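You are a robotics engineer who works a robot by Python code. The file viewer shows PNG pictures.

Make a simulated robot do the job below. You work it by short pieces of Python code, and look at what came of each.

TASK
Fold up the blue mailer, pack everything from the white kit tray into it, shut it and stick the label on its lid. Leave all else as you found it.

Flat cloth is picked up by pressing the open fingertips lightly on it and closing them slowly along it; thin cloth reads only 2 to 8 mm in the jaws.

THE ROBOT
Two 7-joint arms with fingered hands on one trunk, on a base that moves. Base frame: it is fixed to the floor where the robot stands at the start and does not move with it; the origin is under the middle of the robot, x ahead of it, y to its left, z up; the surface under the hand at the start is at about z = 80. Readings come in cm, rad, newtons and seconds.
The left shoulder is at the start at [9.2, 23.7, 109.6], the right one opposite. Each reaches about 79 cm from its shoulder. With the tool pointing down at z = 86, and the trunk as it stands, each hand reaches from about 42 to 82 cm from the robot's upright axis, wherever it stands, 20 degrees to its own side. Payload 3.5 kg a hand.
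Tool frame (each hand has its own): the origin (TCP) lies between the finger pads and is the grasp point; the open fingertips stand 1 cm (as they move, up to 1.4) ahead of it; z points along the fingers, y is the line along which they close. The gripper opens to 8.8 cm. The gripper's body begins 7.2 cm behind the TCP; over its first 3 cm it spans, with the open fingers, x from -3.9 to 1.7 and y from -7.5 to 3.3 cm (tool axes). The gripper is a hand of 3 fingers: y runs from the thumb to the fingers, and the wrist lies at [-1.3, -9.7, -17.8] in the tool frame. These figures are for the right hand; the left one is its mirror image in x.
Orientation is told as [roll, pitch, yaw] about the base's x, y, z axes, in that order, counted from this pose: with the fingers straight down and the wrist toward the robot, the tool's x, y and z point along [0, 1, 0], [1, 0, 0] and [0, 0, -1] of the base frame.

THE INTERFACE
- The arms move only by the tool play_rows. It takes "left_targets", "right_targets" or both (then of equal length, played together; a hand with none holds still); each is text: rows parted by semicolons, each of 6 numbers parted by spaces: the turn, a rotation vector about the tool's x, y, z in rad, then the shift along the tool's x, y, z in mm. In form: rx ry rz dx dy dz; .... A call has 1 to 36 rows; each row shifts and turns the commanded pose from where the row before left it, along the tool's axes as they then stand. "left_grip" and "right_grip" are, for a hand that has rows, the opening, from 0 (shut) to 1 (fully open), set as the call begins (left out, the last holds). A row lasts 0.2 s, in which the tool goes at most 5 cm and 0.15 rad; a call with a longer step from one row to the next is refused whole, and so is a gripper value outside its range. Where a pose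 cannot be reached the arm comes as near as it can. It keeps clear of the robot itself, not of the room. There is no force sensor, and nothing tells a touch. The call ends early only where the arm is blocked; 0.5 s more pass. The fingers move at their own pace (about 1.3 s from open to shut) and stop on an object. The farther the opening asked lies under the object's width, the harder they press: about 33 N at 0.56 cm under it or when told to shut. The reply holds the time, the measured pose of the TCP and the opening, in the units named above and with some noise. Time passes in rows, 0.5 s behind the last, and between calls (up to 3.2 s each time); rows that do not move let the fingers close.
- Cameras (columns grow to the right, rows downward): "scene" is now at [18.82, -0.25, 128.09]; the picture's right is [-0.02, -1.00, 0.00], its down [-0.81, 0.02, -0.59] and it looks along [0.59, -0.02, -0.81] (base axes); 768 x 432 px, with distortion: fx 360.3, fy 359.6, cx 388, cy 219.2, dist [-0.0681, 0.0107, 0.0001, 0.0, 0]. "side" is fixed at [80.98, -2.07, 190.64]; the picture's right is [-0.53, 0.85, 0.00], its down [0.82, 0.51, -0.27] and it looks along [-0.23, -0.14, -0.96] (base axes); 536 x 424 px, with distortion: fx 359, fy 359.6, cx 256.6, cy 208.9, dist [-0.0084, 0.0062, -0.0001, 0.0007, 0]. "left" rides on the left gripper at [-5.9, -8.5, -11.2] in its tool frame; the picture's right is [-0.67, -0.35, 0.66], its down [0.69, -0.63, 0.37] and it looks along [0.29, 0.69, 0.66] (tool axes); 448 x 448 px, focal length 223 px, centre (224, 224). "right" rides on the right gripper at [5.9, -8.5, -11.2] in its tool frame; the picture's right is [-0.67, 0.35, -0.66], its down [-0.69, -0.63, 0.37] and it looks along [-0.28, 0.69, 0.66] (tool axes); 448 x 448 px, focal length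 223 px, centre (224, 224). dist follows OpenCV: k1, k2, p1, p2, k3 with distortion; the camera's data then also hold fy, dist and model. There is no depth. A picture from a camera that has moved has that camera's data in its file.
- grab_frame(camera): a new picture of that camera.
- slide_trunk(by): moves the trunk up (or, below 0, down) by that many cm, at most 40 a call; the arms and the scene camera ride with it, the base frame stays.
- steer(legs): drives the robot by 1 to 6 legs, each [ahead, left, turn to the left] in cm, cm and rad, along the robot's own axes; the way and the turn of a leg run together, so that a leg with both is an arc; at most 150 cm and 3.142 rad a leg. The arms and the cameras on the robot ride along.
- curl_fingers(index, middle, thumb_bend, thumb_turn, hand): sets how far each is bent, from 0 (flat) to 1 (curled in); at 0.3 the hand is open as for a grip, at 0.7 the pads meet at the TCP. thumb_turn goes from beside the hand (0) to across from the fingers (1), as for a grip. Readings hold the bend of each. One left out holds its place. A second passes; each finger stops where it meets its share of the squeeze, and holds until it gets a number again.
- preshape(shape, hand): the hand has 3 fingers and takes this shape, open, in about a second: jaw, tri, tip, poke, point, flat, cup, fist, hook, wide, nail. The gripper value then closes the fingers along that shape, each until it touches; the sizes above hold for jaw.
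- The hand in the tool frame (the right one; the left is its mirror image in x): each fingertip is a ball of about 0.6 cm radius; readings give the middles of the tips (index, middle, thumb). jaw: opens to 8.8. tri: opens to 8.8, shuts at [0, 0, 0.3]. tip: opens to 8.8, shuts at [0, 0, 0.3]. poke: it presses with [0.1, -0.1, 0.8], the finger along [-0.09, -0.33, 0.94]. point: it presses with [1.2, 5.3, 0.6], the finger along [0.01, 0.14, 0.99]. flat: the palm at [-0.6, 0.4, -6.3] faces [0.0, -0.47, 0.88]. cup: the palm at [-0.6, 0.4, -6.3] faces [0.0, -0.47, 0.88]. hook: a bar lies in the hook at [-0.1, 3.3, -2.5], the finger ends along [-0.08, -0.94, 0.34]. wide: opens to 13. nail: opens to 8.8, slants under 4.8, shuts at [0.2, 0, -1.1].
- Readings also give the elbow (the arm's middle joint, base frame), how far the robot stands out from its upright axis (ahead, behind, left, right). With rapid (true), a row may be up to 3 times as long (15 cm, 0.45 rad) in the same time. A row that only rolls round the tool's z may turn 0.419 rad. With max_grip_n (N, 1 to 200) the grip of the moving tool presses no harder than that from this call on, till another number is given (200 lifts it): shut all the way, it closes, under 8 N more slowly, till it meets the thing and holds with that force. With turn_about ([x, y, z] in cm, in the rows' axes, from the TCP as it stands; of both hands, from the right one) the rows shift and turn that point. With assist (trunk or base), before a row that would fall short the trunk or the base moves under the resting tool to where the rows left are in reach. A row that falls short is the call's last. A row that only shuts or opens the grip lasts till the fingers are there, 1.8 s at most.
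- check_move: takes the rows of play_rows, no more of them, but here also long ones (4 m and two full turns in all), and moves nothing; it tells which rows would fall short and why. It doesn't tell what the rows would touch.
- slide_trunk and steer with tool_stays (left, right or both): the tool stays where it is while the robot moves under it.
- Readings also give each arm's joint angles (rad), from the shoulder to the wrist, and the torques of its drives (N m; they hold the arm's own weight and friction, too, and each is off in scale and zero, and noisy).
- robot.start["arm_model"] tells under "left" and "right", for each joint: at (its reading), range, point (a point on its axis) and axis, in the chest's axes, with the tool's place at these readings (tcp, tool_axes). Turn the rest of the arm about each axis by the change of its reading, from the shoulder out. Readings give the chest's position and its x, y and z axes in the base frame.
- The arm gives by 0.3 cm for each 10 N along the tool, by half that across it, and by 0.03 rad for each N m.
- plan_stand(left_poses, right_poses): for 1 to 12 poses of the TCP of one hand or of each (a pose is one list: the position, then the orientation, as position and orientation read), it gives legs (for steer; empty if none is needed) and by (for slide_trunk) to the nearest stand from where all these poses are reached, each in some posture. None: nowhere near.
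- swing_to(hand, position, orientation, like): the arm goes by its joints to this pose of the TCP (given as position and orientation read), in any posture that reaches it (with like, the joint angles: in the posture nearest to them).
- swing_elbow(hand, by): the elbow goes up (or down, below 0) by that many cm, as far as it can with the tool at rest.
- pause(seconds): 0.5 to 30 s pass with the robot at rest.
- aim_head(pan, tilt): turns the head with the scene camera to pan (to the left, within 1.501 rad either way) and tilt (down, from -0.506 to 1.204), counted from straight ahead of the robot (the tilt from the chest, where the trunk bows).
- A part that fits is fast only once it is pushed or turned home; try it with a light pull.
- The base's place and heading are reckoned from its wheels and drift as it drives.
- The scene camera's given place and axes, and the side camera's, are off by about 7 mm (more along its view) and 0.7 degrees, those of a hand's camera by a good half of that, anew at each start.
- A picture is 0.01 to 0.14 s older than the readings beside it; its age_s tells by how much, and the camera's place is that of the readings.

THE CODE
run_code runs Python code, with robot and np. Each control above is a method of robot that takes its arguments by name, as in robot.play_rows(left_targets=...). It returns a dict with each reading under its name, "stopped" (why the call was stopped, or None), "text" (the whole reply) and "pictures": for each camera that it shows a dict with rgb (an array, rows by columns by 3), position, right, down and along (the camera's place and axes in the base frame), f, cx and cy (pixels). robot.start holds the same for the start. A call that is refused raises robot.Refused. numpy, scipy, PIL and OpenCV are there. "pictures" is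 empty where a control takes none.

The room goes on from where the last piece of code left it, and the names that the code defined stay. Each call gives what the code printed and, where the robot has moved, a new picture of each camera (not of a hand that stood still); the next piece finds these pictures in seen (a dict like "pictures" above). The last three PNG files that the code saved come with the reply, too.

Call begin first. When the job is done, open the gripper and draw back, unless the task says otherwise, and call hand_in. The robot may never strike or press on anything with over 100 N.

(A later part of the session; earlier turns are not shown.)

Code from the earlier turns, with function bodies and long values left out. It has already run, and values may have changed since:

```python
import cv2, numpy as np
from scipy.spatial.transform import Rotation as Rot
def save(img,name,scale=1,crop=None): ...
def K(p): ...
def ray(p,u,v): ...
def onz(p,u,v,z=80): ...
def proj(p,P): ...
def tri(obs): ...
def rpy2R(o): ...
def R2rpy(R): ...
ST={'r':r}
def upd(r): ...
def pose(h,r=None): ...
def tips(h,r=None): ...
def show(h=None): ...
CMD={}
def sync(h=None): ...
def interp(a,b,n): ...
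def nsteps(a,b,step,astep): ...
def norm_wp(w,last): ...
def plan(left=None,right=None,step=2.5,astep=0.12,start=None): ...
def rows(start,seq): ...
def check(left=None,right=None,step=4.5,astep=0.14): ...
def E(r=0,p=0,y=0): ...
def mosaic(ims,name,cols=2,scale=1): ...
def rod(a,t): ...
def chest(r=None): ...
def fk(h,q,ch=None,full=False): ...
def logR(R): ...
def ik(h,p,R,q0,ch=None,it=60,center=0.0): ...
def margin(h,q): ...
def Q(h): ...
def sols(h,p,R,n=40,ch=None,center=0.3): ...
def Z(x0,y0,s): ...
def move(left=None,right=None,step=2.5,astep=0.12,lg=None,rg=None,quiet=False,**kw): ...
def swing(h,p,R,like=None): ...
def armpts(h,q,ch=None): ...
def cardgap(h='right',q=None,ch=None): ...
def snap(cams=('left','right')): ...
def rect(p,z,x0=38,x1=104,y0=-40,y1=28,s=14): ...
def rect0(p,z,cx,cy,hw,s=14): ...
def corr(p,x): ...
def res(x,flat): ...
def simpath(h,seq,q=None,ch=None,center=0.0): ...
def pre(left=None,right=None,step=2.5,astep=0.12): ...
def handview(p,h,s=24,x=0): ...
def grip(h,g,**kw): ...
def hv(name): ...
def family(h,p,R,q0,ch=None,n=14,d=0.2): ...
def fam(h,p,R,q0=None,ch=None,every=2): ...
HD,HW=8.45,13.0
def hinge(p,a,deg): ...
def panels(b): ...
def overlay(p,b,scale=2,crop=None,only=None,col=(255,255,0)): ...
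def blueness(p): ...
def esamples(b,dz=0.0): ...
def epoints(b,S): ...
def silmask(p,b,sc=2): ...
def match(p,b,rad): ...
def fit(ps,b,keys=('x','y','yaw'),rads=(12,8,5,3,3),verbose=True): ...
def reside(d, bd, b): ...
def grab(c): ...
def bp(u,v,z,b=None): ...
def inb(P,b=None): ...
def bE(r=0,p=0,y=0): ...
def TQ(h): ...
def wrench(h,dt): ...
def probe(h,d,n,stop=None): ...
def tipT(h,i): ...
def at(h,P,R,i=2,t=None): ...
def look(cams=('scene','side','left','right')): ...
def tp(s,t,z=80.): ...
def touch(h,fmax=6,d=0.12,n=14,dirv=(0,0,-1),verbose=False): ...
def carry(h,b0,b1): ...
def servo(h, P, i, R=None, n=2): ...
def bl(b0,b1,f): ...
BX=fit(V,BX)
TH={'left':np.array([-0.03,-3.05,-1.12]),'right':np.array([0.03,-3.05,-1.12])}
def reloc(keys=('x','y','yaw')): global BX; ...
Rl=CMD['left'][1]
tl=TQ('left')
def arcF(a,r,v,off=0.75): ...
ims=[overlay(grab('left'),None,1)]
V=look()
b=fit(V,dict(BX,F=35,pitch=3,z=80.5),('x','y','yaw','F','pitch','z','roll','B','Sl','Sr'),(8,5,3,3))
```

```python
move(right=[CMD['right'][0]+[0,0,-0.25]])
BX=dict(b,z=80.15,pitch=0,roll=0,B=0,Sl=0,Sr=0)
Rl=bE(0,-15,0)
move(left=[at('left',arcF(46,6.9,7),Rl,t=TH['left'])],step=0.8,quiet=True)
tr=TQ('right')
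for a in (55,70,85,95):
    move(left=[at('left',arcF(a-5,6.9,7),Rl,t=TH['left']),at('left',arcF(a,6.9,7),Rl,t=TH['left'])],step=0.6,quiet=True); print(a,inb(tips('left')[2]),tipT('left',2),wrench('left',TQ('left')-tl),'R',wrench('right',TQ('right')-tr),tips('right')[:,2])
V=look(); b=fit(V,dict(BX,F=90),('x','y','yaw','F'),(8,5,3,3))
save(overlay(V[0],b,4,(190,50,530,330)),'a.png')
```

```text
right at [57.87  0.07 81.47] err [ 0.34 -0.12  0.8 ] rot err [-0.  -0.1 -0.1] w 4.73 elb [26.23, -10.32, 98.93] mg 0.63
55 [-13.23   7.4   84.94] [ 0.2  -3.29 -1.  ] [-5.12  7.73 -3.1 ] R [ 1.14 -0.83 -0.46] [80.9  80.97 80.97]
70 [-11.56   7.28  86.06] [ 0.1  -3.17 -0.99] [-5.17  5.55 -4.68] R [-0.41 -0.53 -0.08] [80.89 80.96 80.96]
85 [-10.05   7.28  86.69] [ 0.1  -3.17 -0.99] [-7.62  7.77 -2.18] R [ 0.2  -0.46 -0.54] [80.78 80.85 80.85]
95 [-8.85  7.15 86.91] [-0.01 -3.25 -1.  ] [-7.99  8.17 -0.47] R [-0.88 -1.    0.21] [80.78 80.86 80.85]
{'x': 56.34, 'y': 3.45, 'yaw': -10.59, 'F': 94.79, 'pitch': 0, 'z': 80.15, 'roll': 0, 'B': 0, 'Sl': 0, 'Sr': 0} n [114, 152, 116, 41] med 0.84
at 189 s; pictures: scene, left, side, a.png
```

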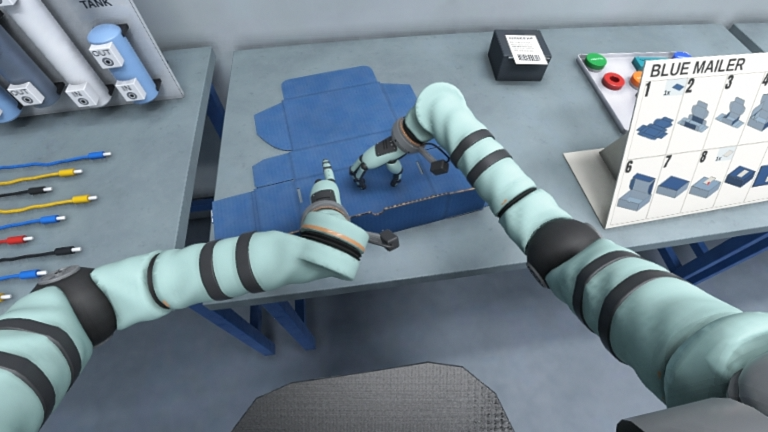

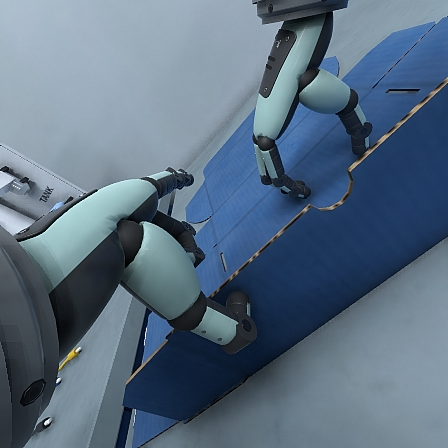

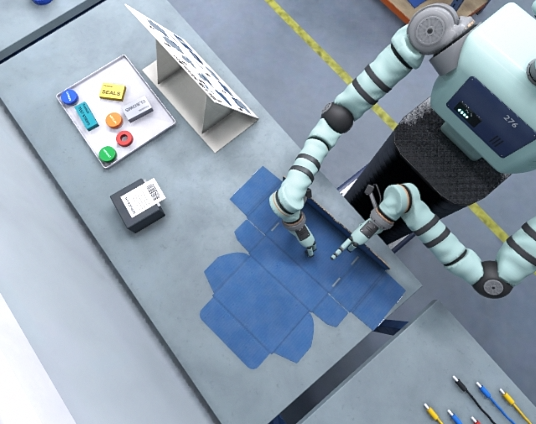

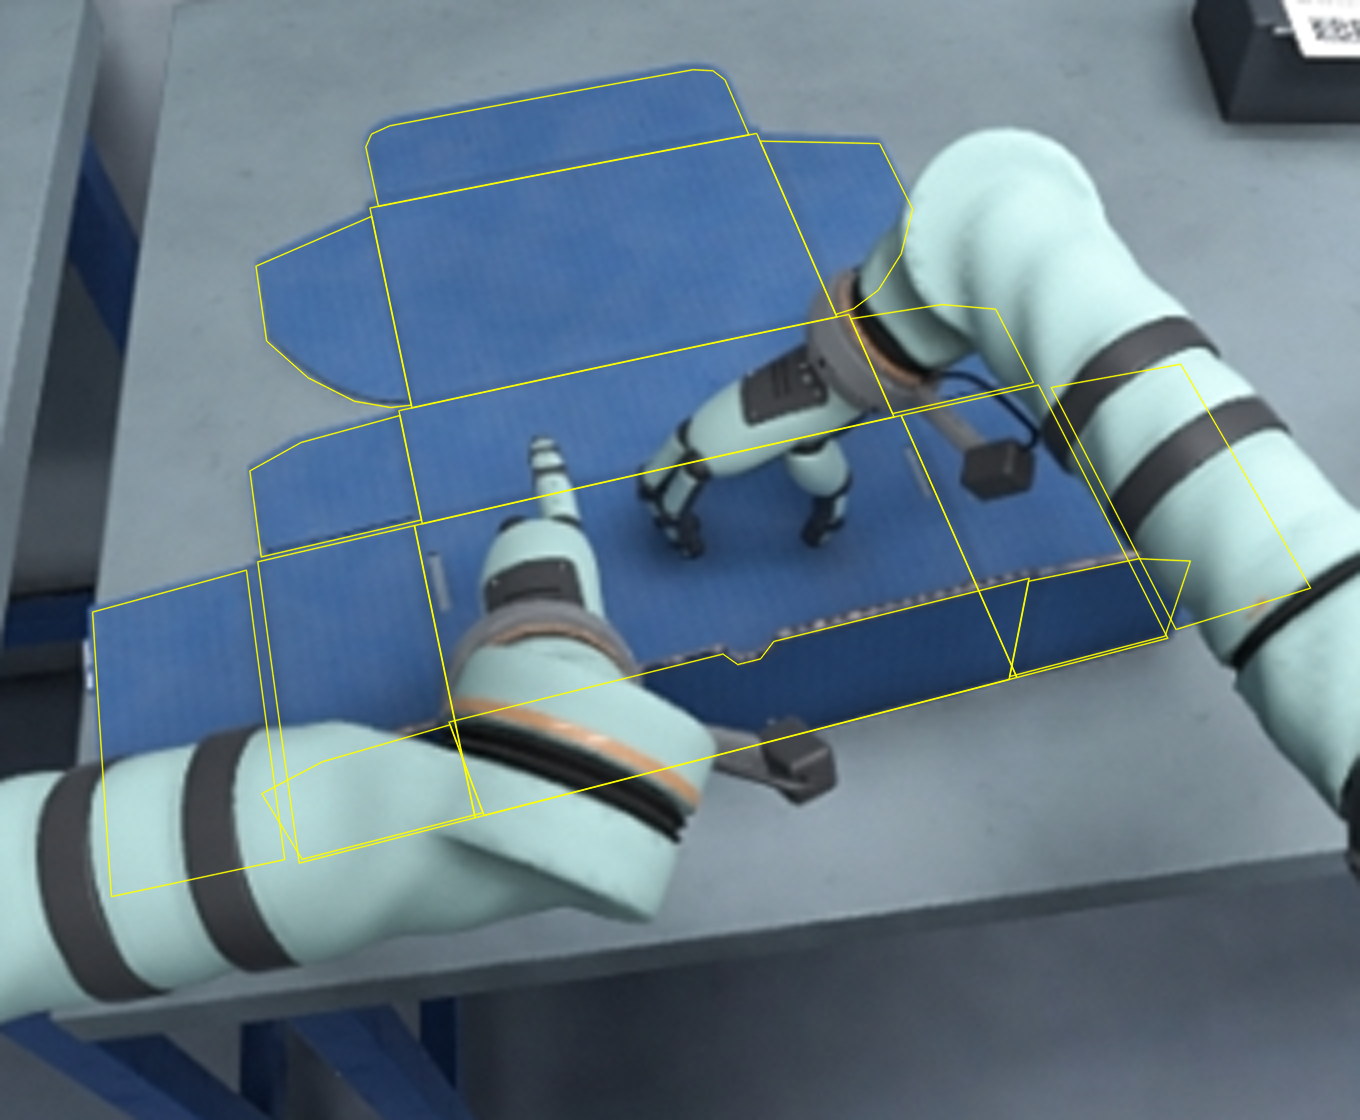

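```python
BX=b
move(left=[at('left',arcF(a,6.9,7),Rl,t=TH['left']) for a in (80,65,50,40)],step=1,quiet=True)
V=look(); b=fit([V[0],V[2],V[3]],dict(BX,F=60),('F',),(30,20,8,5,3))
upd(robot.pause(seconds=5))
V=look(); b=fit([V[0],V[2],V[3]],b,('F',),(8,5,3))
save(overlay(V[2],b,2,only=['F','EFl','EFr']),'a.png')
```

```text
{'x': 56.34, 'y': 3.45, 'yaw': -10.59, 'F': 60.14, 'pitch': 0, 'z': 80.15, 'roll': 0, 'B': 0, 'Sl': 0, 'Sr': 0} n [193, 120, 33] med 1.06
{'x': 56.34, 'y': 3.45, 'yaw': -10.59, 'F': 60.07, 'pitch': 0, 'z': 80.15, 'roll': 0, 'B': 0, 'Sl': 0, 'Sr': 0} n [198, 122, 33] med 1.09
at 196 s; pictures: scene, left, side, a.png
```

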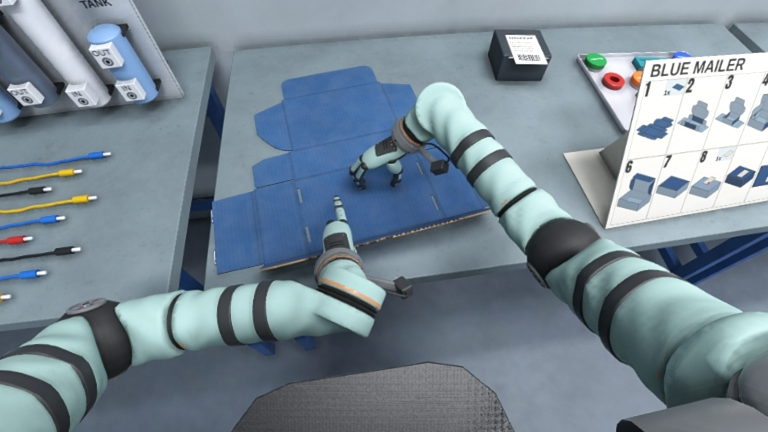

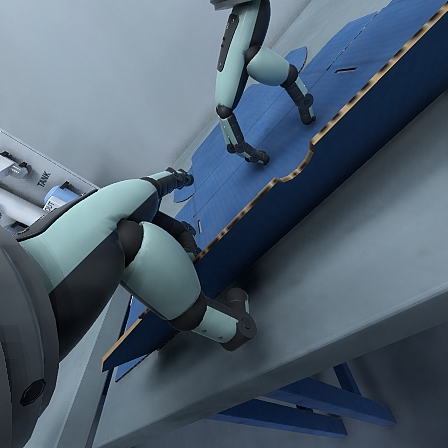

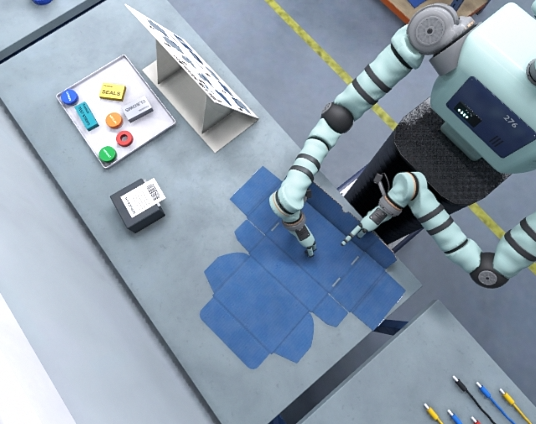

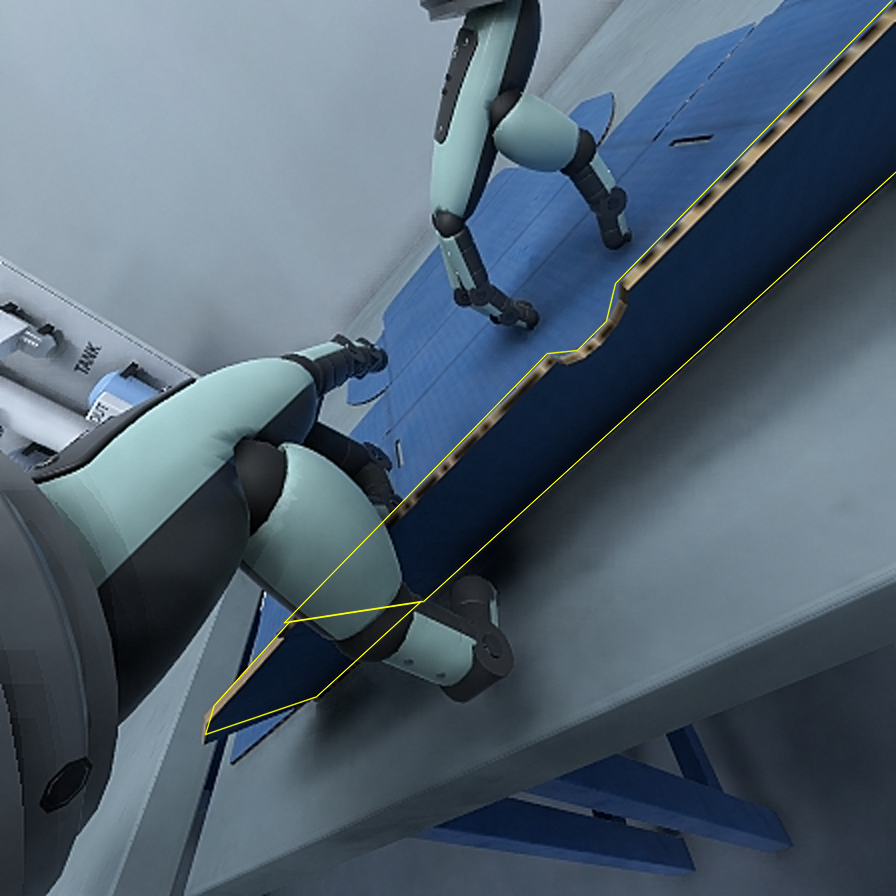

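```python
move(left=[at('left',bp(-13.3,7,84.8),Rl,t=TH['left']),at('left',bp(-13.3,7,88.5),Rl,t=TH['left'])],step=1,quiet=True)
V=look(); b=fit([V[0],V[2],V[3]],dict(BX,F=70),('F',),(30,20,8,5,3))
upd(robot.curl_fingers(middle=0.0,hand='left'));upd(robot.pause(seconds=4))
V=look(); b=fit([V[0],V[2],V[3]],b,('F',),(8,5,3))
save(overlay(V[2],b,2,only=['F','EFl','EFr']),'a.png'); print(ST['r']['left_fingertips'])
```

```text
{'x': 56.34, 'y': 3.45, 'yaw': -10.59, 'F': 60.71, 'pitch': 0, 'z': 80.15, 'roll': 0, 'B': 0, 'Sl': 0, 'Sr': 0} n [188, 127, 34] med 1.17
{'x': 56.34, 'y': 3.45, 'yaw': -10.59, 'F': 60.72, 'pitch': 0, 'z': 80.15, 'roll': 0, 'B': 0, 'Sl': 0, 'Sr': 0} n [191, 131, 34] med 1.17
[[-1.0, 8.06, -2.0], [0.91, 8.93, -1.58], [-0.01, -3.07, -1.08]]
at 204 s; pictures: scene, left, side, a.png
```

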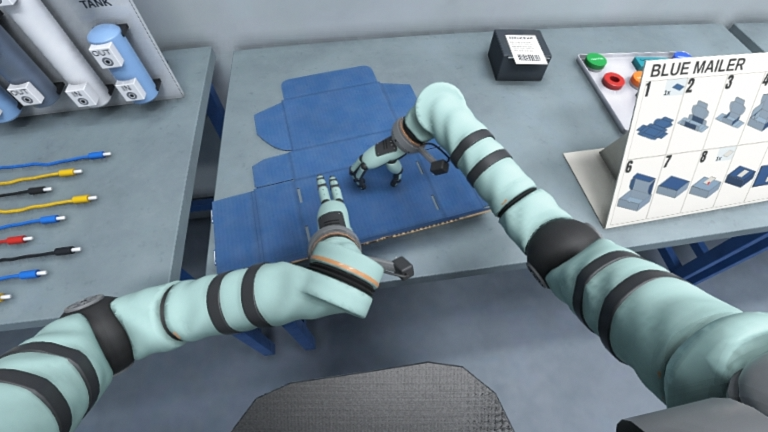

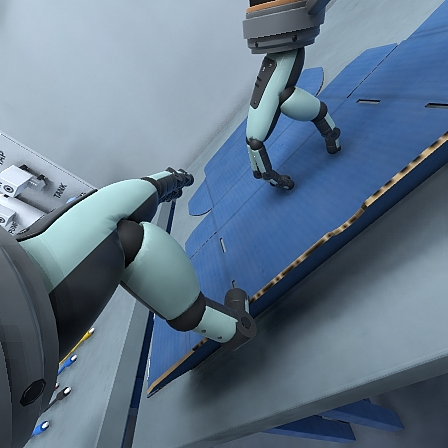

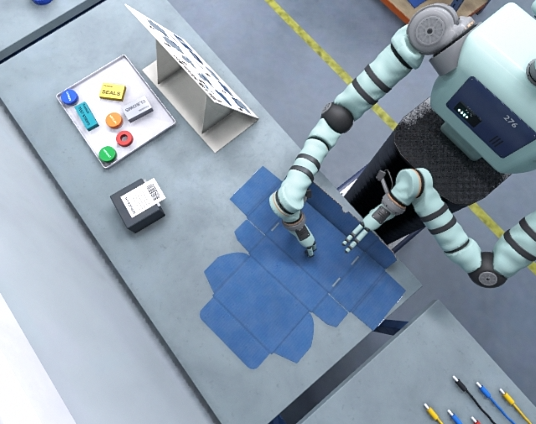

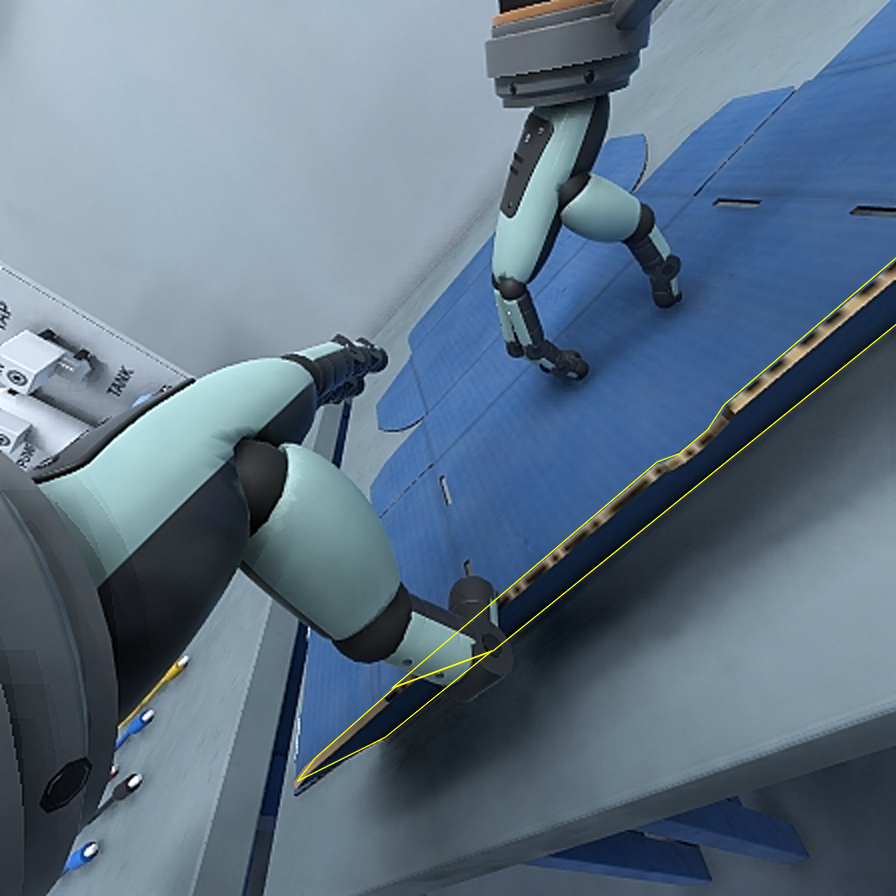

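```python
def thumbF(angs,r=6.7,v=7,**kw): return move(left=[at('left',arcF(a,r,v),Rl,t=TH['left']) for a in angs],quiet=True,**kw)
move(left=[at('left',bp(-14.5,7,88),Rl,t=TH['left'])],quiet=True)
thumbF((50,60,70,80,90,100,110,118,125),step=0.8)
print(inb(tips('left')[2]),wrench('left',TQ('left')-tl))
V=look(); b=fit([V[0],V[2],V[3]],dict(BX,F=125),('x','y','yaw','F'),(12,8,5,3))
im1=overlay(V[2],b,2,only=['F','EFl','EFr'])
thumbF((110,95,80,65),step=1)
V=look(); b=fit([V[0],V[2],V[3]],dict(b,F=85),('F',),(30,20,8,5,3))
mosaic([im1,overlay(V[2],b,2,only=['F','EFl','EFr'])],'a.png')
```

```text
[-5.42  6.96 85.92] [-10.67   8.17   0.68]
{'x': 56.23, 'y': 3.55, 'yaw': -10.76, 'F': 127.38, 'pitch': 0, 'z': 80.15, 'roll': 0, 'B': 0, 'Sl': 0, 'Sr': 0} n [116, 78, 73] med 1.12
{'x': 56.23, 'y': 3.55, 'yaw': -10.76, 'F': 84.84, 'pitch': 0, 'z': 80.15, 'roll': 0, 'B': 0, 'Sl': 0, 'Sr': 0} n [137, 124, 35] med 1.29
at 211 s; pictures: scene, left, side, a.png
```

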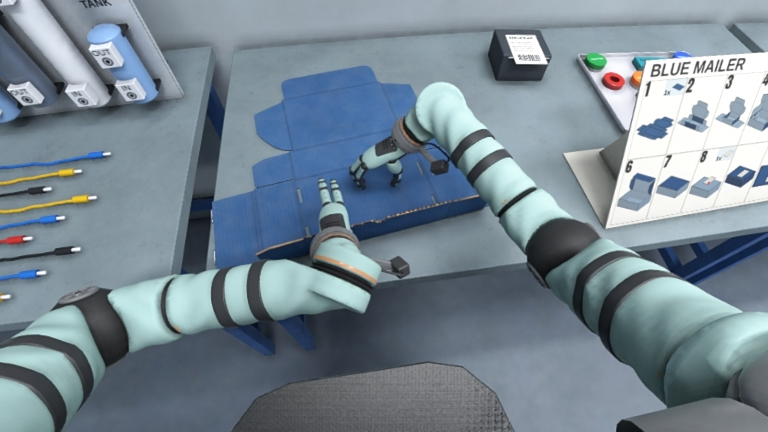

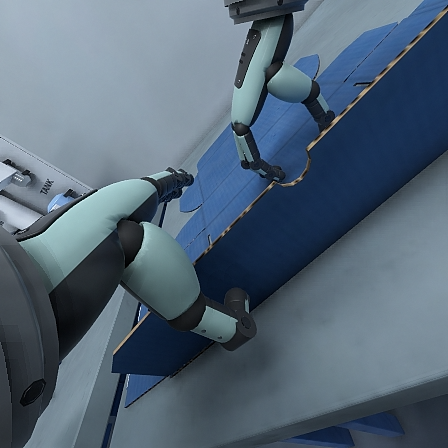

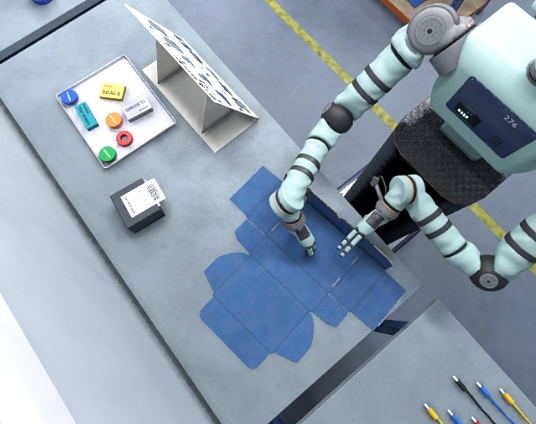

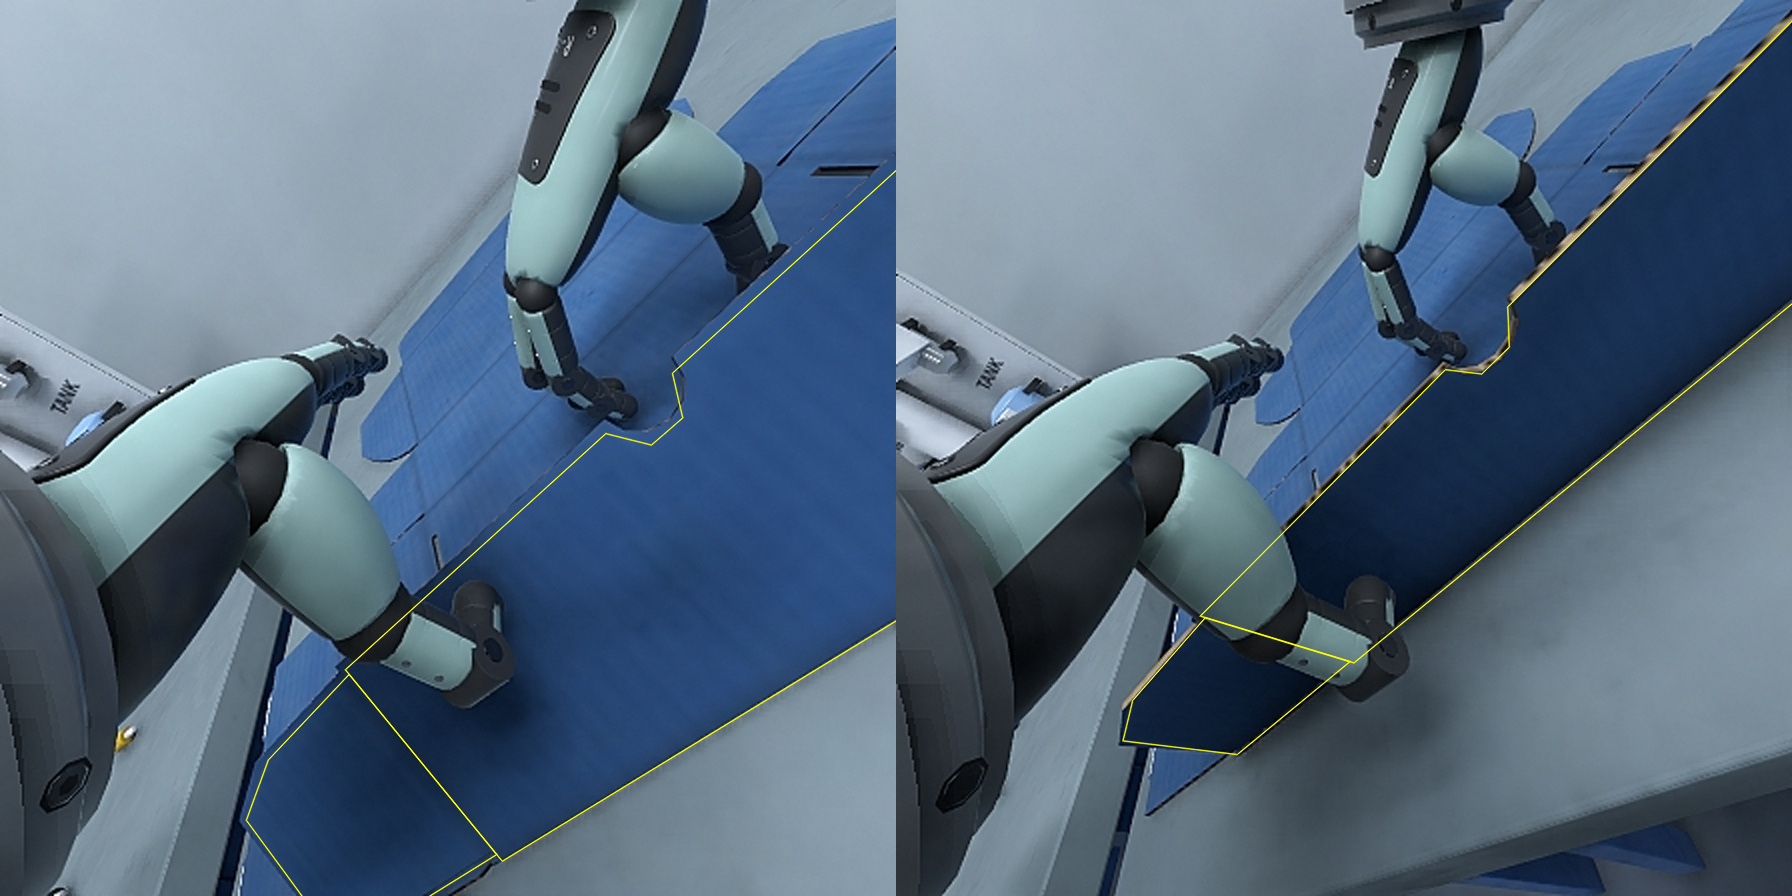

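```python
BX=b
thumbF((80,95,110,120,127,131),step=0.8)
V=look(); b=fit([V[0],V[2],V[3]],dict(BX,F=130),('x','y','yaw','F'),(12,8,5,3))
thumbF((115,100,85,70),step=1)
V=look(); b=fit([V[0],V[2],V[3]],dict(b,F=88),('F',),(20,8,5,3))
im1=overlay(V[2],b,2,only=['F','EFl','EFr'])
move(left=[CMD['left'][0]+[0,0,5],(bp(-5,22,102),bE(0,0,-30))],right=[CMD['right'][0]+[0,0,4],(bp(-2,-8,98),bE(0,0,40))],step=3)
V=look(); BX=fit(V,b,('x','y','yaw','F'),(8,5,3))
save(im1,'a.png'); upd(robot.aim_head(pan=0.35,tilt=0.7)); s2=grab('scene'); save(s2,'b.png',2);upd(robot.aim_head(pan=-0.1,tilt=0.85))
```

```text
{'x': 56.24, 'y': 3.56, 'yaw': -10.74, 'F': 128.5, 'pitch': 0, 'z': 80.15, 'roll': 0, 'B': 0, 'Sl': 0, 'Sr': 0} n [115, 77, 69] med 1.13
{'x': 56.24, 'y': 3.56, 'yaw': -10.74, 'F': 89.75, 'pitch': 0, 'z': 80.15, 'roll': 0, 'B': 0, 'Sl': 0, 'Sr': 0} n [134, 120, 38] med 1.12
left at [ 55.53  25.87 101.94] err [ 0.11 -0.23 -0.06] rot err [-0.2  0.1 -0.1] w 9.7 elb [46.3, 61.12, 112.93] mg 0.20
right at [52.93 -4.02 97.89] err [ 0.16 -0.09 -0.11] rot err [ 0.1 -0.1 -0.1] w 5.08 elb [21.8, -17.64, 100.17] mg 0.64
{'x': 56.4, 'y': 3.41, 'yaw': -10.61, 'F': 90.56, 'pitch': 0, 'z': 80.15, 'roll': 0, 'B': 0, 'Sl': 0, 'Sr': 0} n [187, 158, 170, 142] med 0.47
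at 221 s; pictures: scene, right, left, side, a.png, b.png
```

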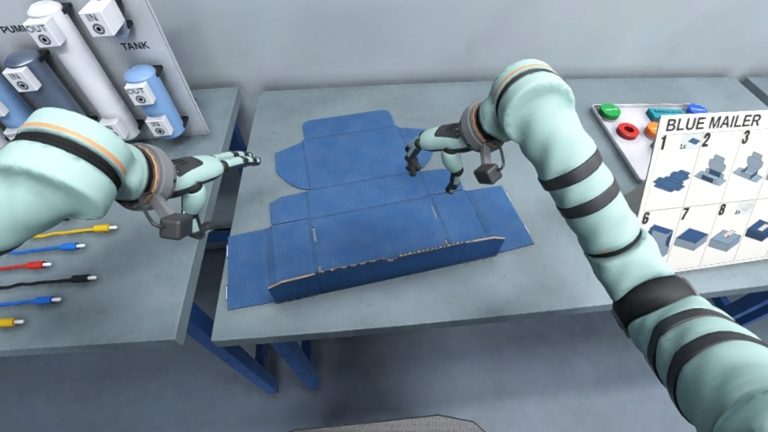

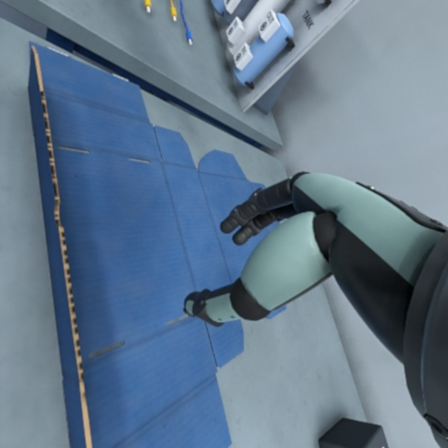

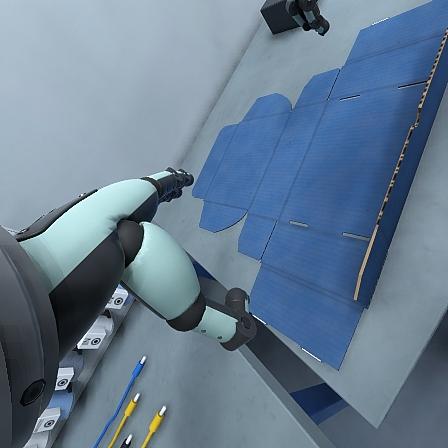

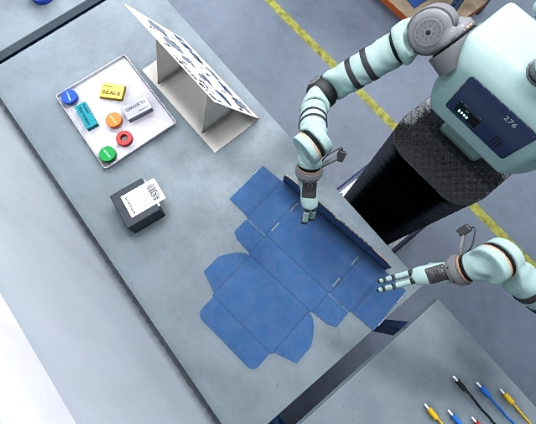

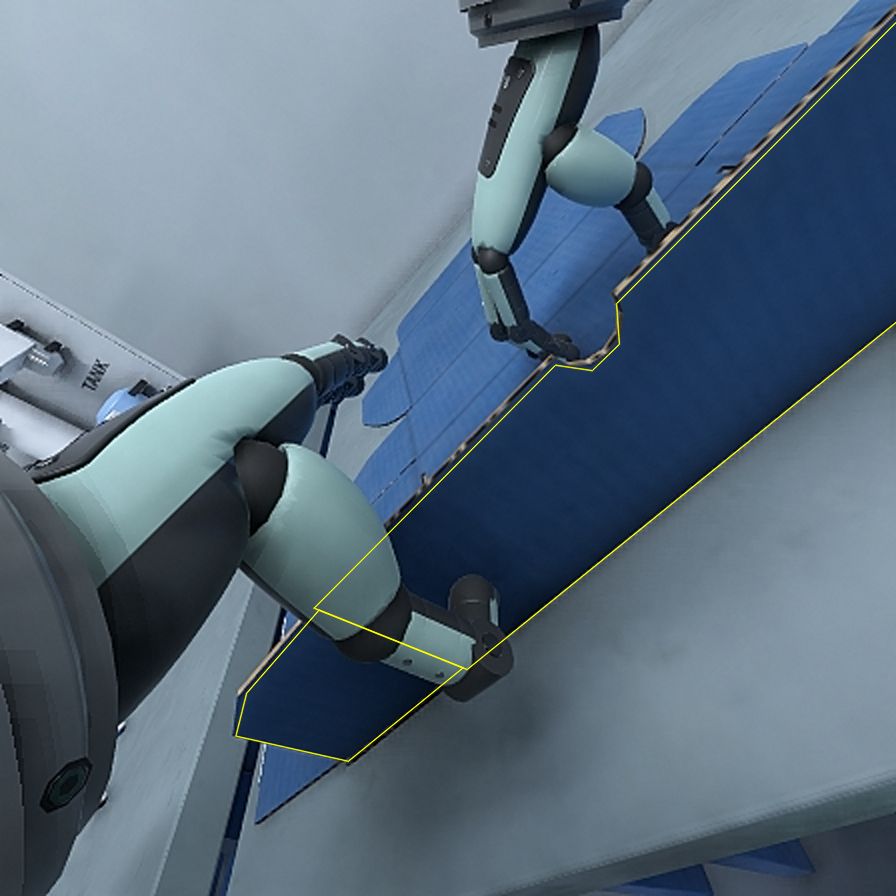

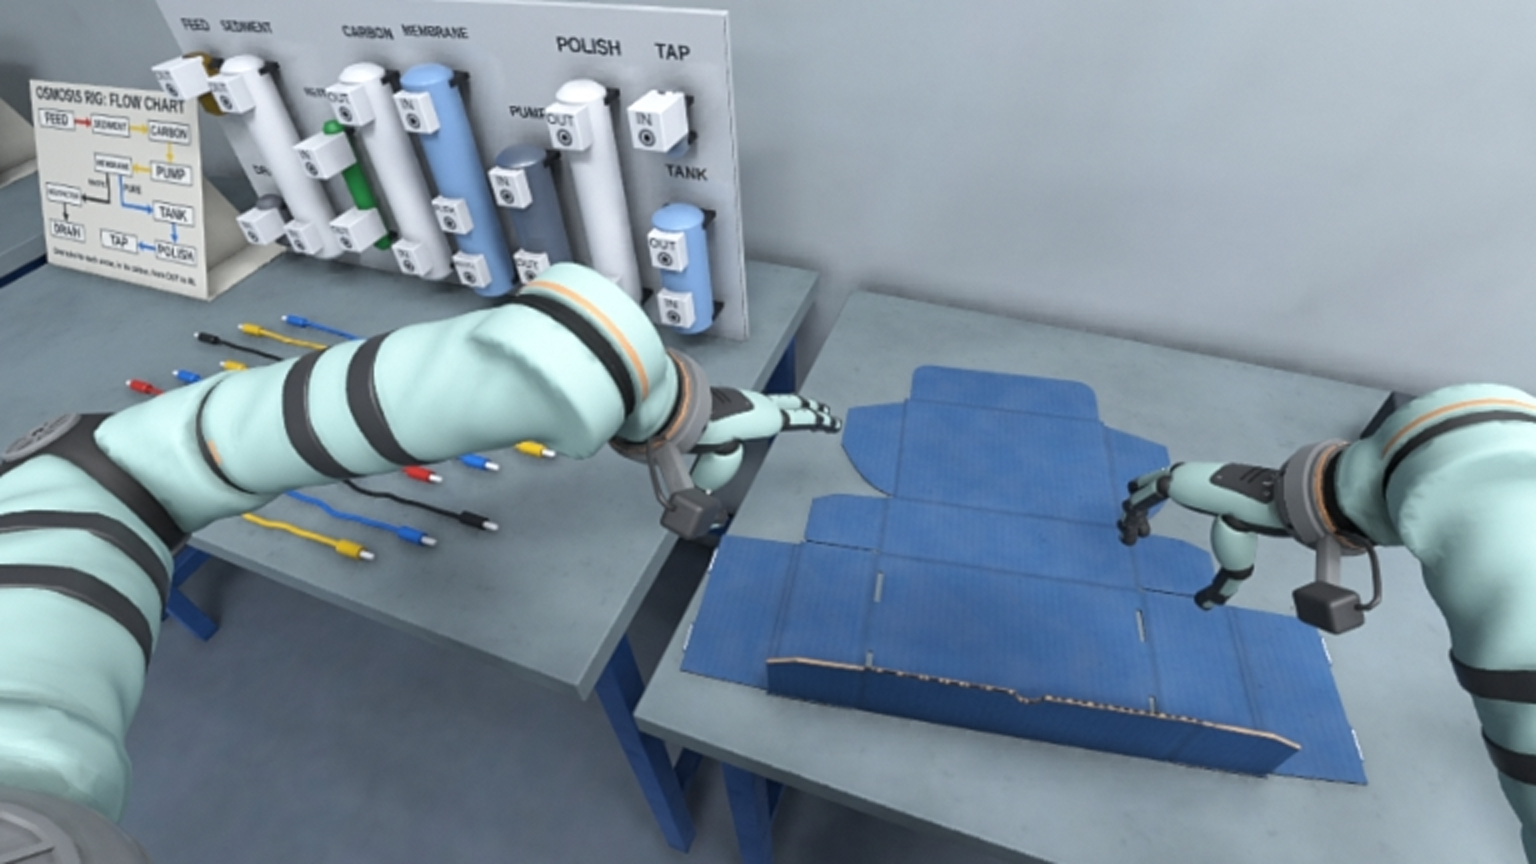

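```python
print('rig',onz(s2,374,169,80),onz(s2,338,162,83),onz(s2,291,345,80),onz(s2,318,358,80),'plugs',onz(s2,277,226,80.5),onz(s2,248,262,80.5))
def chain(b,t,L,side):
    # planar finger from base b to tip t, bowed to the back
    b=np.array(b,float);t=np.array(t,float); d=np.linalg.norm(t-b)
    best=None
    for a in np.linspace(0,1.9,39):
        an=np.array([0,a,a*1.7]); P=np.vstack([[0,0],np.cumsum(np.array(L)[:,None]*np.stack([np.cos(an),np.sin(an)],1),0)])
        e=abs(np.linalg.norm(P[-1])-d)
        if best is None or e<best[0]: best=(e,P)
    P=best[1]; ex=P[-1]/np.linalg.norm(P[-1]); ey=np.array([ex[1],-ex[0]])
    u=(t-b)/d; w=np.cross(u,[side,0,0]); w/=np.linalg.norm(w)+1e-9
    return [b+u*(p@ex)*d/np.linalg.norm(P[-1])+w*(p@ey) for p in P]
def handsph(h,ft=None):
    sx=1 if h=='right' else -1; ft=np.array(ST['r'][h+'_fingertips'] if ft is None else ft,float)*[sx,1,1]; S=[]
    for n,b,t,L,sd,rr in (('index',[0.8,2.6,-7.1],ft[0],[4.2,2.2,1.3],1,[.75,.65,.6,.55]),('middle',[-0.9,2.7,-7.1],ft[1],[4.5,2.5,1.4],1,[.75,.65,.6,.55]),('thumb',[0.4,-2.6,-8.6],ft[2],[4.25,3.1,1.9],-1,[1.2,1.0,.7,.55])):
        P=chain(b,t,L,sd)
        for i in range(3):
            for s in (0,.33,.66): S.append((n,P[i]+(P[i+1]-P[i])*s,rr[i]+(rr[i+1]-rr[i])*s))
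        S.append((n+'tip',P[3],.55))
    for s in np.linspace(0,1,6):
        for x in (-1.2,0.6): S.append(('palm',np.array([x,1.5-5.7*s,-7.6-2.9*s]),1.2))
    for a in np.arange(0,6.28,0.5):
        for k in (0,1.8): S.append(('flange',np.array([-1.3,-5.2,-11.8])+2.6*(np.cos(a)*np.array([1,0,0])+np.sin(a)*np.array([0,.8,-.6]))-k*np.array([0,.6,.8]),0.9))
    S+= [('wrist',np.array([-1.3,-9.7,-17.8]),5.2),('wrist',np.array([-1.3,-8,-15.5]),3.8),('cam',np.array([6.2,-9.2,-11.9]),2.0),('cam',np.array([3.5,-7.6,-12.2]),0.9)]
    return [s[0] for s in S],np.array([s[1] for s in S])*[sx,1,1],np.array([s[2] for s in S])
def polydist(X,P):
    n=np.cross(P[1]-P[0],P[-1]-P[0]); n/=np.linalg.norm(n); e1=(P[1]-P[0])/np.linalg.norm(P[1]-P[0]); e2=np.cross(n,e1)
    p2=np.stack([(P-P[0])@e1,(P-P[0])@e2],1).astype(np.float32); x2=np.stack([(X-P[0])@e1,(X-P[0])@e2],1); hgt=(X-P[0])@n
    d=np.array([cv2.pointPolygonTest(p2,(float(a),float(b)),True) for a,b in x2])
    return np.hypot(np.minimum(d,0),hgt)
def gaps(h,ps,b,ft=None,lim=1.0,sph=None):
    N,C,r=sph or handsph(h,ft); X=ps[0]+C@ps[1].T; out={}
    D={k:polydist(X,P)-r-0.15 for k,P in panels(b)[0].items()}; D['table']=X[:,2]-r-80
    for k,d in D.items():
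        for i in np.where(d<lim)[0]:
            key=N[i]+'/'+k; out[key]=min(out.get(key,9),round(float(d[i]),1))
    return out
def hh(pl,pr,fl=None,fr=None):
    Nl,Cl,rl=handsph('left',fl);Nr,Cr,rr=handsph('right',fr); A=pl[0]+Cl@pl[1].T;B=pr[0]+Cr@pr[1].T
    D=np.linalg.norm(A[:,None]-B[None],axis=2)-rl[:,None]-rr[None]; i,j=np.unravel_index(D.argmin(),D.shape); return round(float(D[i,j]),1),Nl[i],Nr[j]
def drawhand(im,p,h,scale=1,off=(0,0),ps=None,ft=None):
    N,C,r=handsph(h,ft); ps=ps or pose(h); X=ps[0]+C@ps[1].T; uv=(proj(p,X)-off+.5)*scale; z=(X-p['position'])@p['along']
    for a,b,c in zip(uv,r,z):
        if c>1: cv2.circle(im,tuple(a.astype(int)),int(b*p['f']/c*scale),(255,0,0),1)
    return im
s=grab('scene'); im=overlay(s,None,2); drawhand(im,s,'left',2); drawhand(im,s,'right',2); save(im,'a.png')
def Rbox(b=None): return Rot.from_euler('z',(b or BX)['yaw'],degrees=True).as_matrix()
def Rfrom(a_t,a_w,b_t,b_w):
    def fr(a,b):
        a=np.array(a,float);a/=np.linalg.norm(a);b=np.array(b,float);b=b-a*(a@b);b/=np.linalg.norm(b);return np.stack([a,b,np.cross(a,b)],1)
    return fr(a_w,b_w)@fr(a_t,b_t).T
FD=np.array([0,.755,.656]); PN=np.array([0,-.656,.755])
FLAT={'left':[[-0.82,7.3,-1.2],[0.95,8.0,-0.9],[-3.7,4.6,-3.9]]}
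def backpose(th,r=9.0,v=8.5,roll=None,inc=0,up=8,b=None):
    t=np.radians(th); ro=np.radians(th if roll is None else roll)
    n=np.array([-np.sin(t),0,np.cos(t)]); e=np.array([np.cos(t),0,np.sin(t)])
    f=np.array([0,-1,0])+np.tan(np.radians(inc))*n+np.tan(np.radians(up))*np.array([0,0,-1])
    R=Rbox(b)@Rfrom(FD,f,PN,[-np.sin(ro),0,np.cos(ro)])
    P=np.array([HD,v,80.15])+r*e-0.75*n
    return at('left',bp(*P,b),R,t=np.mean(FLAT['left'][:2],0))
B2=dict(BX,x=53.5,y=-0.5,yaw=-13)
for th,roll,inc in ((35,35,0),(50,50,5),(70,70,10),(90,90,10),(115,105,10),(134,120,10)):
    ps=backpose(th,roll=roll,inc=inc,b=B2); print(th,gaps('left',ps,dict(B2,B=th),FLAT['left']),'wrist',ps[0]+ps[1]@[1.3,-9.7,-17.8])
    if th in (35,134):
        for q in sols('left',*ps,30)[:5]: print('     ',q,round(margin('left',q),2),fk('left',q,None,True)[2][3])
```

```text
rig [103.68  29.56  80.  ] [103.06  39.23  83.  ] [51.82 42.17 80.  ] [49.49 36.87 80.  ] plugs [81.26 51.57 80.5 ] [70.42 55.45 80.5 ]
35 {'middle/B': 0.4, 'middletip/B': 0.3, 'index/L': 0.1, 'indextip/L': -0.1, 'middle/L': 0.4, 'middletip/L': 0.2, 'thumb/L': 0.3, 'thumbtip/L': -0.1, 'palm/EBl': 0.2, 'index/Wl': 0.2, 'middle/Wl': 0.6, 'thumb/Wl': -0.7, 'thumbtip/Wl': -0.3, 'palm/Wl': -0.1} wrist [76.4  27.66 86.32]
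50 {'middle/B': 0.4, 'middletip/B': 0.2, 'index/L': 0.1, 'indextip/L': -0.1, 'middle/L': 0.4, 'middletip/L': 0.2, 'thumb/L': 0.4, 'thumbtip/L': 0.3, 'thumb/Wl': -1.0, 'thumbtip/Wl': 0.2, 'palm/Wl': 0.5} wrist [77.   27.51 86.83]
70 {'middle/B': 0.4, 'middletip/B': 0.2, 'index/L': 0.2, 'indextip/L': -0.0, 'middle/L': 0.4, 'middletip/L': 0.1, 'thumb/L': 0.8, 'thumbtip/L': 0.7, 'thumb/Wl': -0.2, 'thumbtip/Wl': 0.7} wrist [77.22 27.06 88.65]
90 {'middle/B': 0.4, 'middletip/B': 0.1, 'index/L': 0.3, 'indextip/L': -0.0, 'middle/L': 0.4, 'middletip/L': 0.1, 'thumb/L': 1.0, 'thumbtip/L': 0.9, 'thumb/Wl': 0.2, 'thumbtip/Wl': 0.9} wrist [74.9  27.35 91.2 ]
115 {'middle/B': 0.3, 'middletip/B': -0.0, 'index/L': 0.5, 'indextip/L': 0.2, 'middle/L': 0.2, 'middletip/L': -0.1} wrist [70.93 28.02 92.73]
134 {'middle/B': 0.2, 'middletip/B': -0.1, 'index/L': 0.5, 'indextip/L': 0.2, 'middle/L': 0.2, 'middletip/L': -0.1} wrist [67.77 28.56 92.74]
      [ 1.1   0.59 -1.45  0.88 -0.66  1.34  1.9 ] 0.84 [ 49.68  45.3  107.55]
      [ 0.84  0.45 -0.73  0.87 -1.5   1.58  2.07] 0.84 [ 45.87  45.01 101.49]
      [ 0.74  0.21 -0.13  0.86  2.16 -1.94  0.09] 0.61 [42.48 41.11 98.17]
      [ 1.36  0.53 -2.13  0.87 -2.31 -1.37 -0.8 ] 0.44 [ 51.46  41.42 112.63]
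      [ 1.   -0.24  1.2   0.88  2.19  2.7   1.09] 0.16 [ 40.4   29.54 101.52]
at 221 s; pictures: a.png
```

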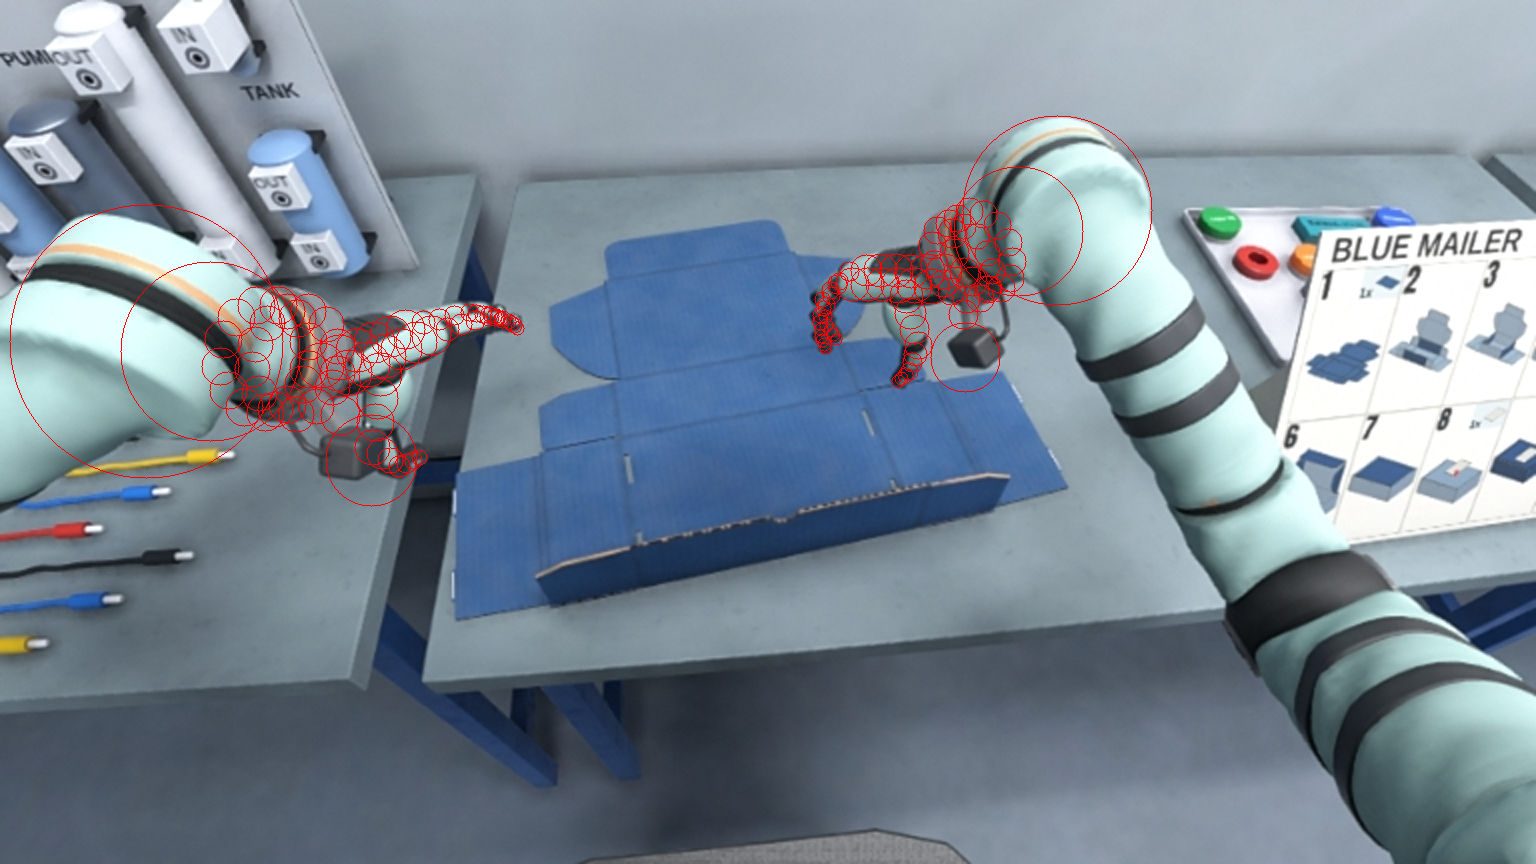

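```python
upd(robot.steer(legs=[[8,0,0]])); sync()
upd(robot.aim_head(pan=-0.1,tilt=0.95))
upd(robot.preshape(shape='flat',hand='left')); upd(robot.pause(seconds=1))
upd(robot.curl_fingers(index=0.2,middle=0.2,hand='left')); upd(robot.pause(seconds=1))
print(ST['r']['left_fingertips'],ST['r']['left_bend'])
V=reloc()
FLAT['left']=ST['r']['left_fingertips']
B2=dict(BX,x=54.0,y=0,yaw=-11)
seq=[]
for th,roll,inc,up in ((55,15,-3,3),(70,40,0,3),(90,65,3,5),(115,90,3,8),(134,110,3,8)):
    ps=backpose(th,r=6.5,v=7.5,roll=roll,inc=inc,up=up,b=B2); seq.append(ps); print(th,gaps('left',ps,dict(B2,B=th),FLAT['left']),'wrist',ps[0]+ps[1]@[1.3,-9.7,-17.8])
for q in sols('left',*seq[0],40)[:6]:
    P=plan(left=seq[1:],start={'left':seq[0]})['left']; o=simpath('left',P,q)
    print(q,round(margin('left',q),2),fk('left',q,None,True)[2][3],'-> err %.2f mg %.2f'%(max(e for _,e in o),min(margin('left',a) for a,_ in o)),o[-1][0])
show()
```

```text
[[-0.74, 6.24, -0.36], [0.95, 6.3, 0.06], [-3.35, 4.67, -3.99]] [0.21, 0.2, 0.35, 0.18]
{'x': 56.57, 'y': 3.52, 'yaw': -10.59, 'F': 90.56, 'pitch': 0, 'z': 80.15, 'roll': 0, 'B': 0, 'Sl': 0, 'Sr': 0} n [197, 110, 70] med 0.53
{'x': 56.47, 'y': 3.4, 'yaw': -10.81, 'F': 90.56, 'pitch': 0, 'z': 80.15, 'roll': 0, 'B': 0, 'Sl': 0, 'Sr': 0} n [147] med 0.26
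55 {'index/B': 0.8, 'indextip/B': 0.7, 'middle/B': -0.3, 'middletip/B': -0.6, 'indextip/L': 0.9, 'middle/EBl': 1.0, 'thumb/EBl': -0.5, 'palm/EBl': -1.1, 'wrist/Il': 0.3, 'wrist/table': -1.3} wrist [71.11 28.52 83.93]
70 {'index/B': 0.8, 'indextip/B': 0.6, 'middle/B': -0.2, 'middletip/B': -0.5, 'index/L': 0.9, 'indextip/L': 0.7, 'thumb/EBl': 0.2, 'palm/EBl': -0.3, 'wrist/table': -0.9} wrist [72.03 28.33 84.29]
90 {'index/B': 0.7, 'indextip/B': 0.5, 'middle/B': -0.1, 'middletip/B': -0.4, 'index/L': 0.9, 'indextip/L': 0.7, 'palm/EBl': 0.8} wrist [72.21 28.14 86.42]
115 {'index/B': 0.8, 'indextip/B': 0.5, 'middle/B': -0.1, 'middletip/B': -0.4, 'index/L': 0.9, 'indextip/L': 0.7} wrist [70.03 28.32 88.95]
134 {'index/B': 0.8, 'indextip/B': 0.5, 'middle/B': -0.1, 'middletip/B': -0.4, 'index/L': 0.9, 'indextip/L': 0.7} wrist [68.13 28.5  89.28]
[ 1.06  0.47 -1.81  0.71 -2.01 -1.52  0.82] 0.67 [ 55.1   40.67 104.43] -> err 0.00 mg 0.38 [ 1.2   0.7  -1.89  1.24 -2.48 -1.04 -0.9 ]
[ 0.68 -0.01  0.41  0.69  2.13 -1.92  1.59] 0.39 [45.93 35.12 96.03] -> err 0.00 mg 0.25 [ 0.49 -0.15  0.39  1.22  1.9  -2.31  0.45]
[ 0.69  0.3  -0.52  0.7  -1.14  1.52 -2.75] 0.26 [49.06 41.06 97.37] -> err 32.45 mg 0.00 [ 0.57  0.41 -0.55  1.12 -1.57  1.45 -3.  ]
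[ 1.14  0.44 -2.06  0.7   0.47  1.61  2.97] 0.03 [ 55.72  39.28 105.66] -> err 0.00 mg 0.14 [ 1.21  0.7  -1.92  1.24  0.13  1.05  1.66]
left pos [ 62.93  23.68 101.9 ] rpy [ -0.2   0.1 -40.8] w 3.22 fingers [0.21, 0.2, 0.35, 0.18] 
   q [0.86, 1.108, -0.649, 2.314, 1.466, -1.677, 1.361] elb [53.68, 58.57, 112.55] 
   tips [[67.17, 19.04, 102.26], [68.32, 20.28, 101.83], [64.29, 18.1, 105.9]]
right pos [60.22 -6.15 97.97] rpy [ 0.1 -0.1 29.4] w 5.08 jaw [0.46, 0.46, 0.49, 1.0] 
   q [0.71, 0.504, -0.284, 1.876, 1.492, -1.908, 0.534] elb [29.26, -19.7, 100.39] 
   tips [[62.82, -4.15, 97.69], [63.45, -5.43, 97.65], [57.43, -7.7, 97.73]]
t 227.5 base [16.96, 21.15, -0.326] chest [16.86, 21.37, 120.03]
at 228 s; pictures: scene, right, left, side
```

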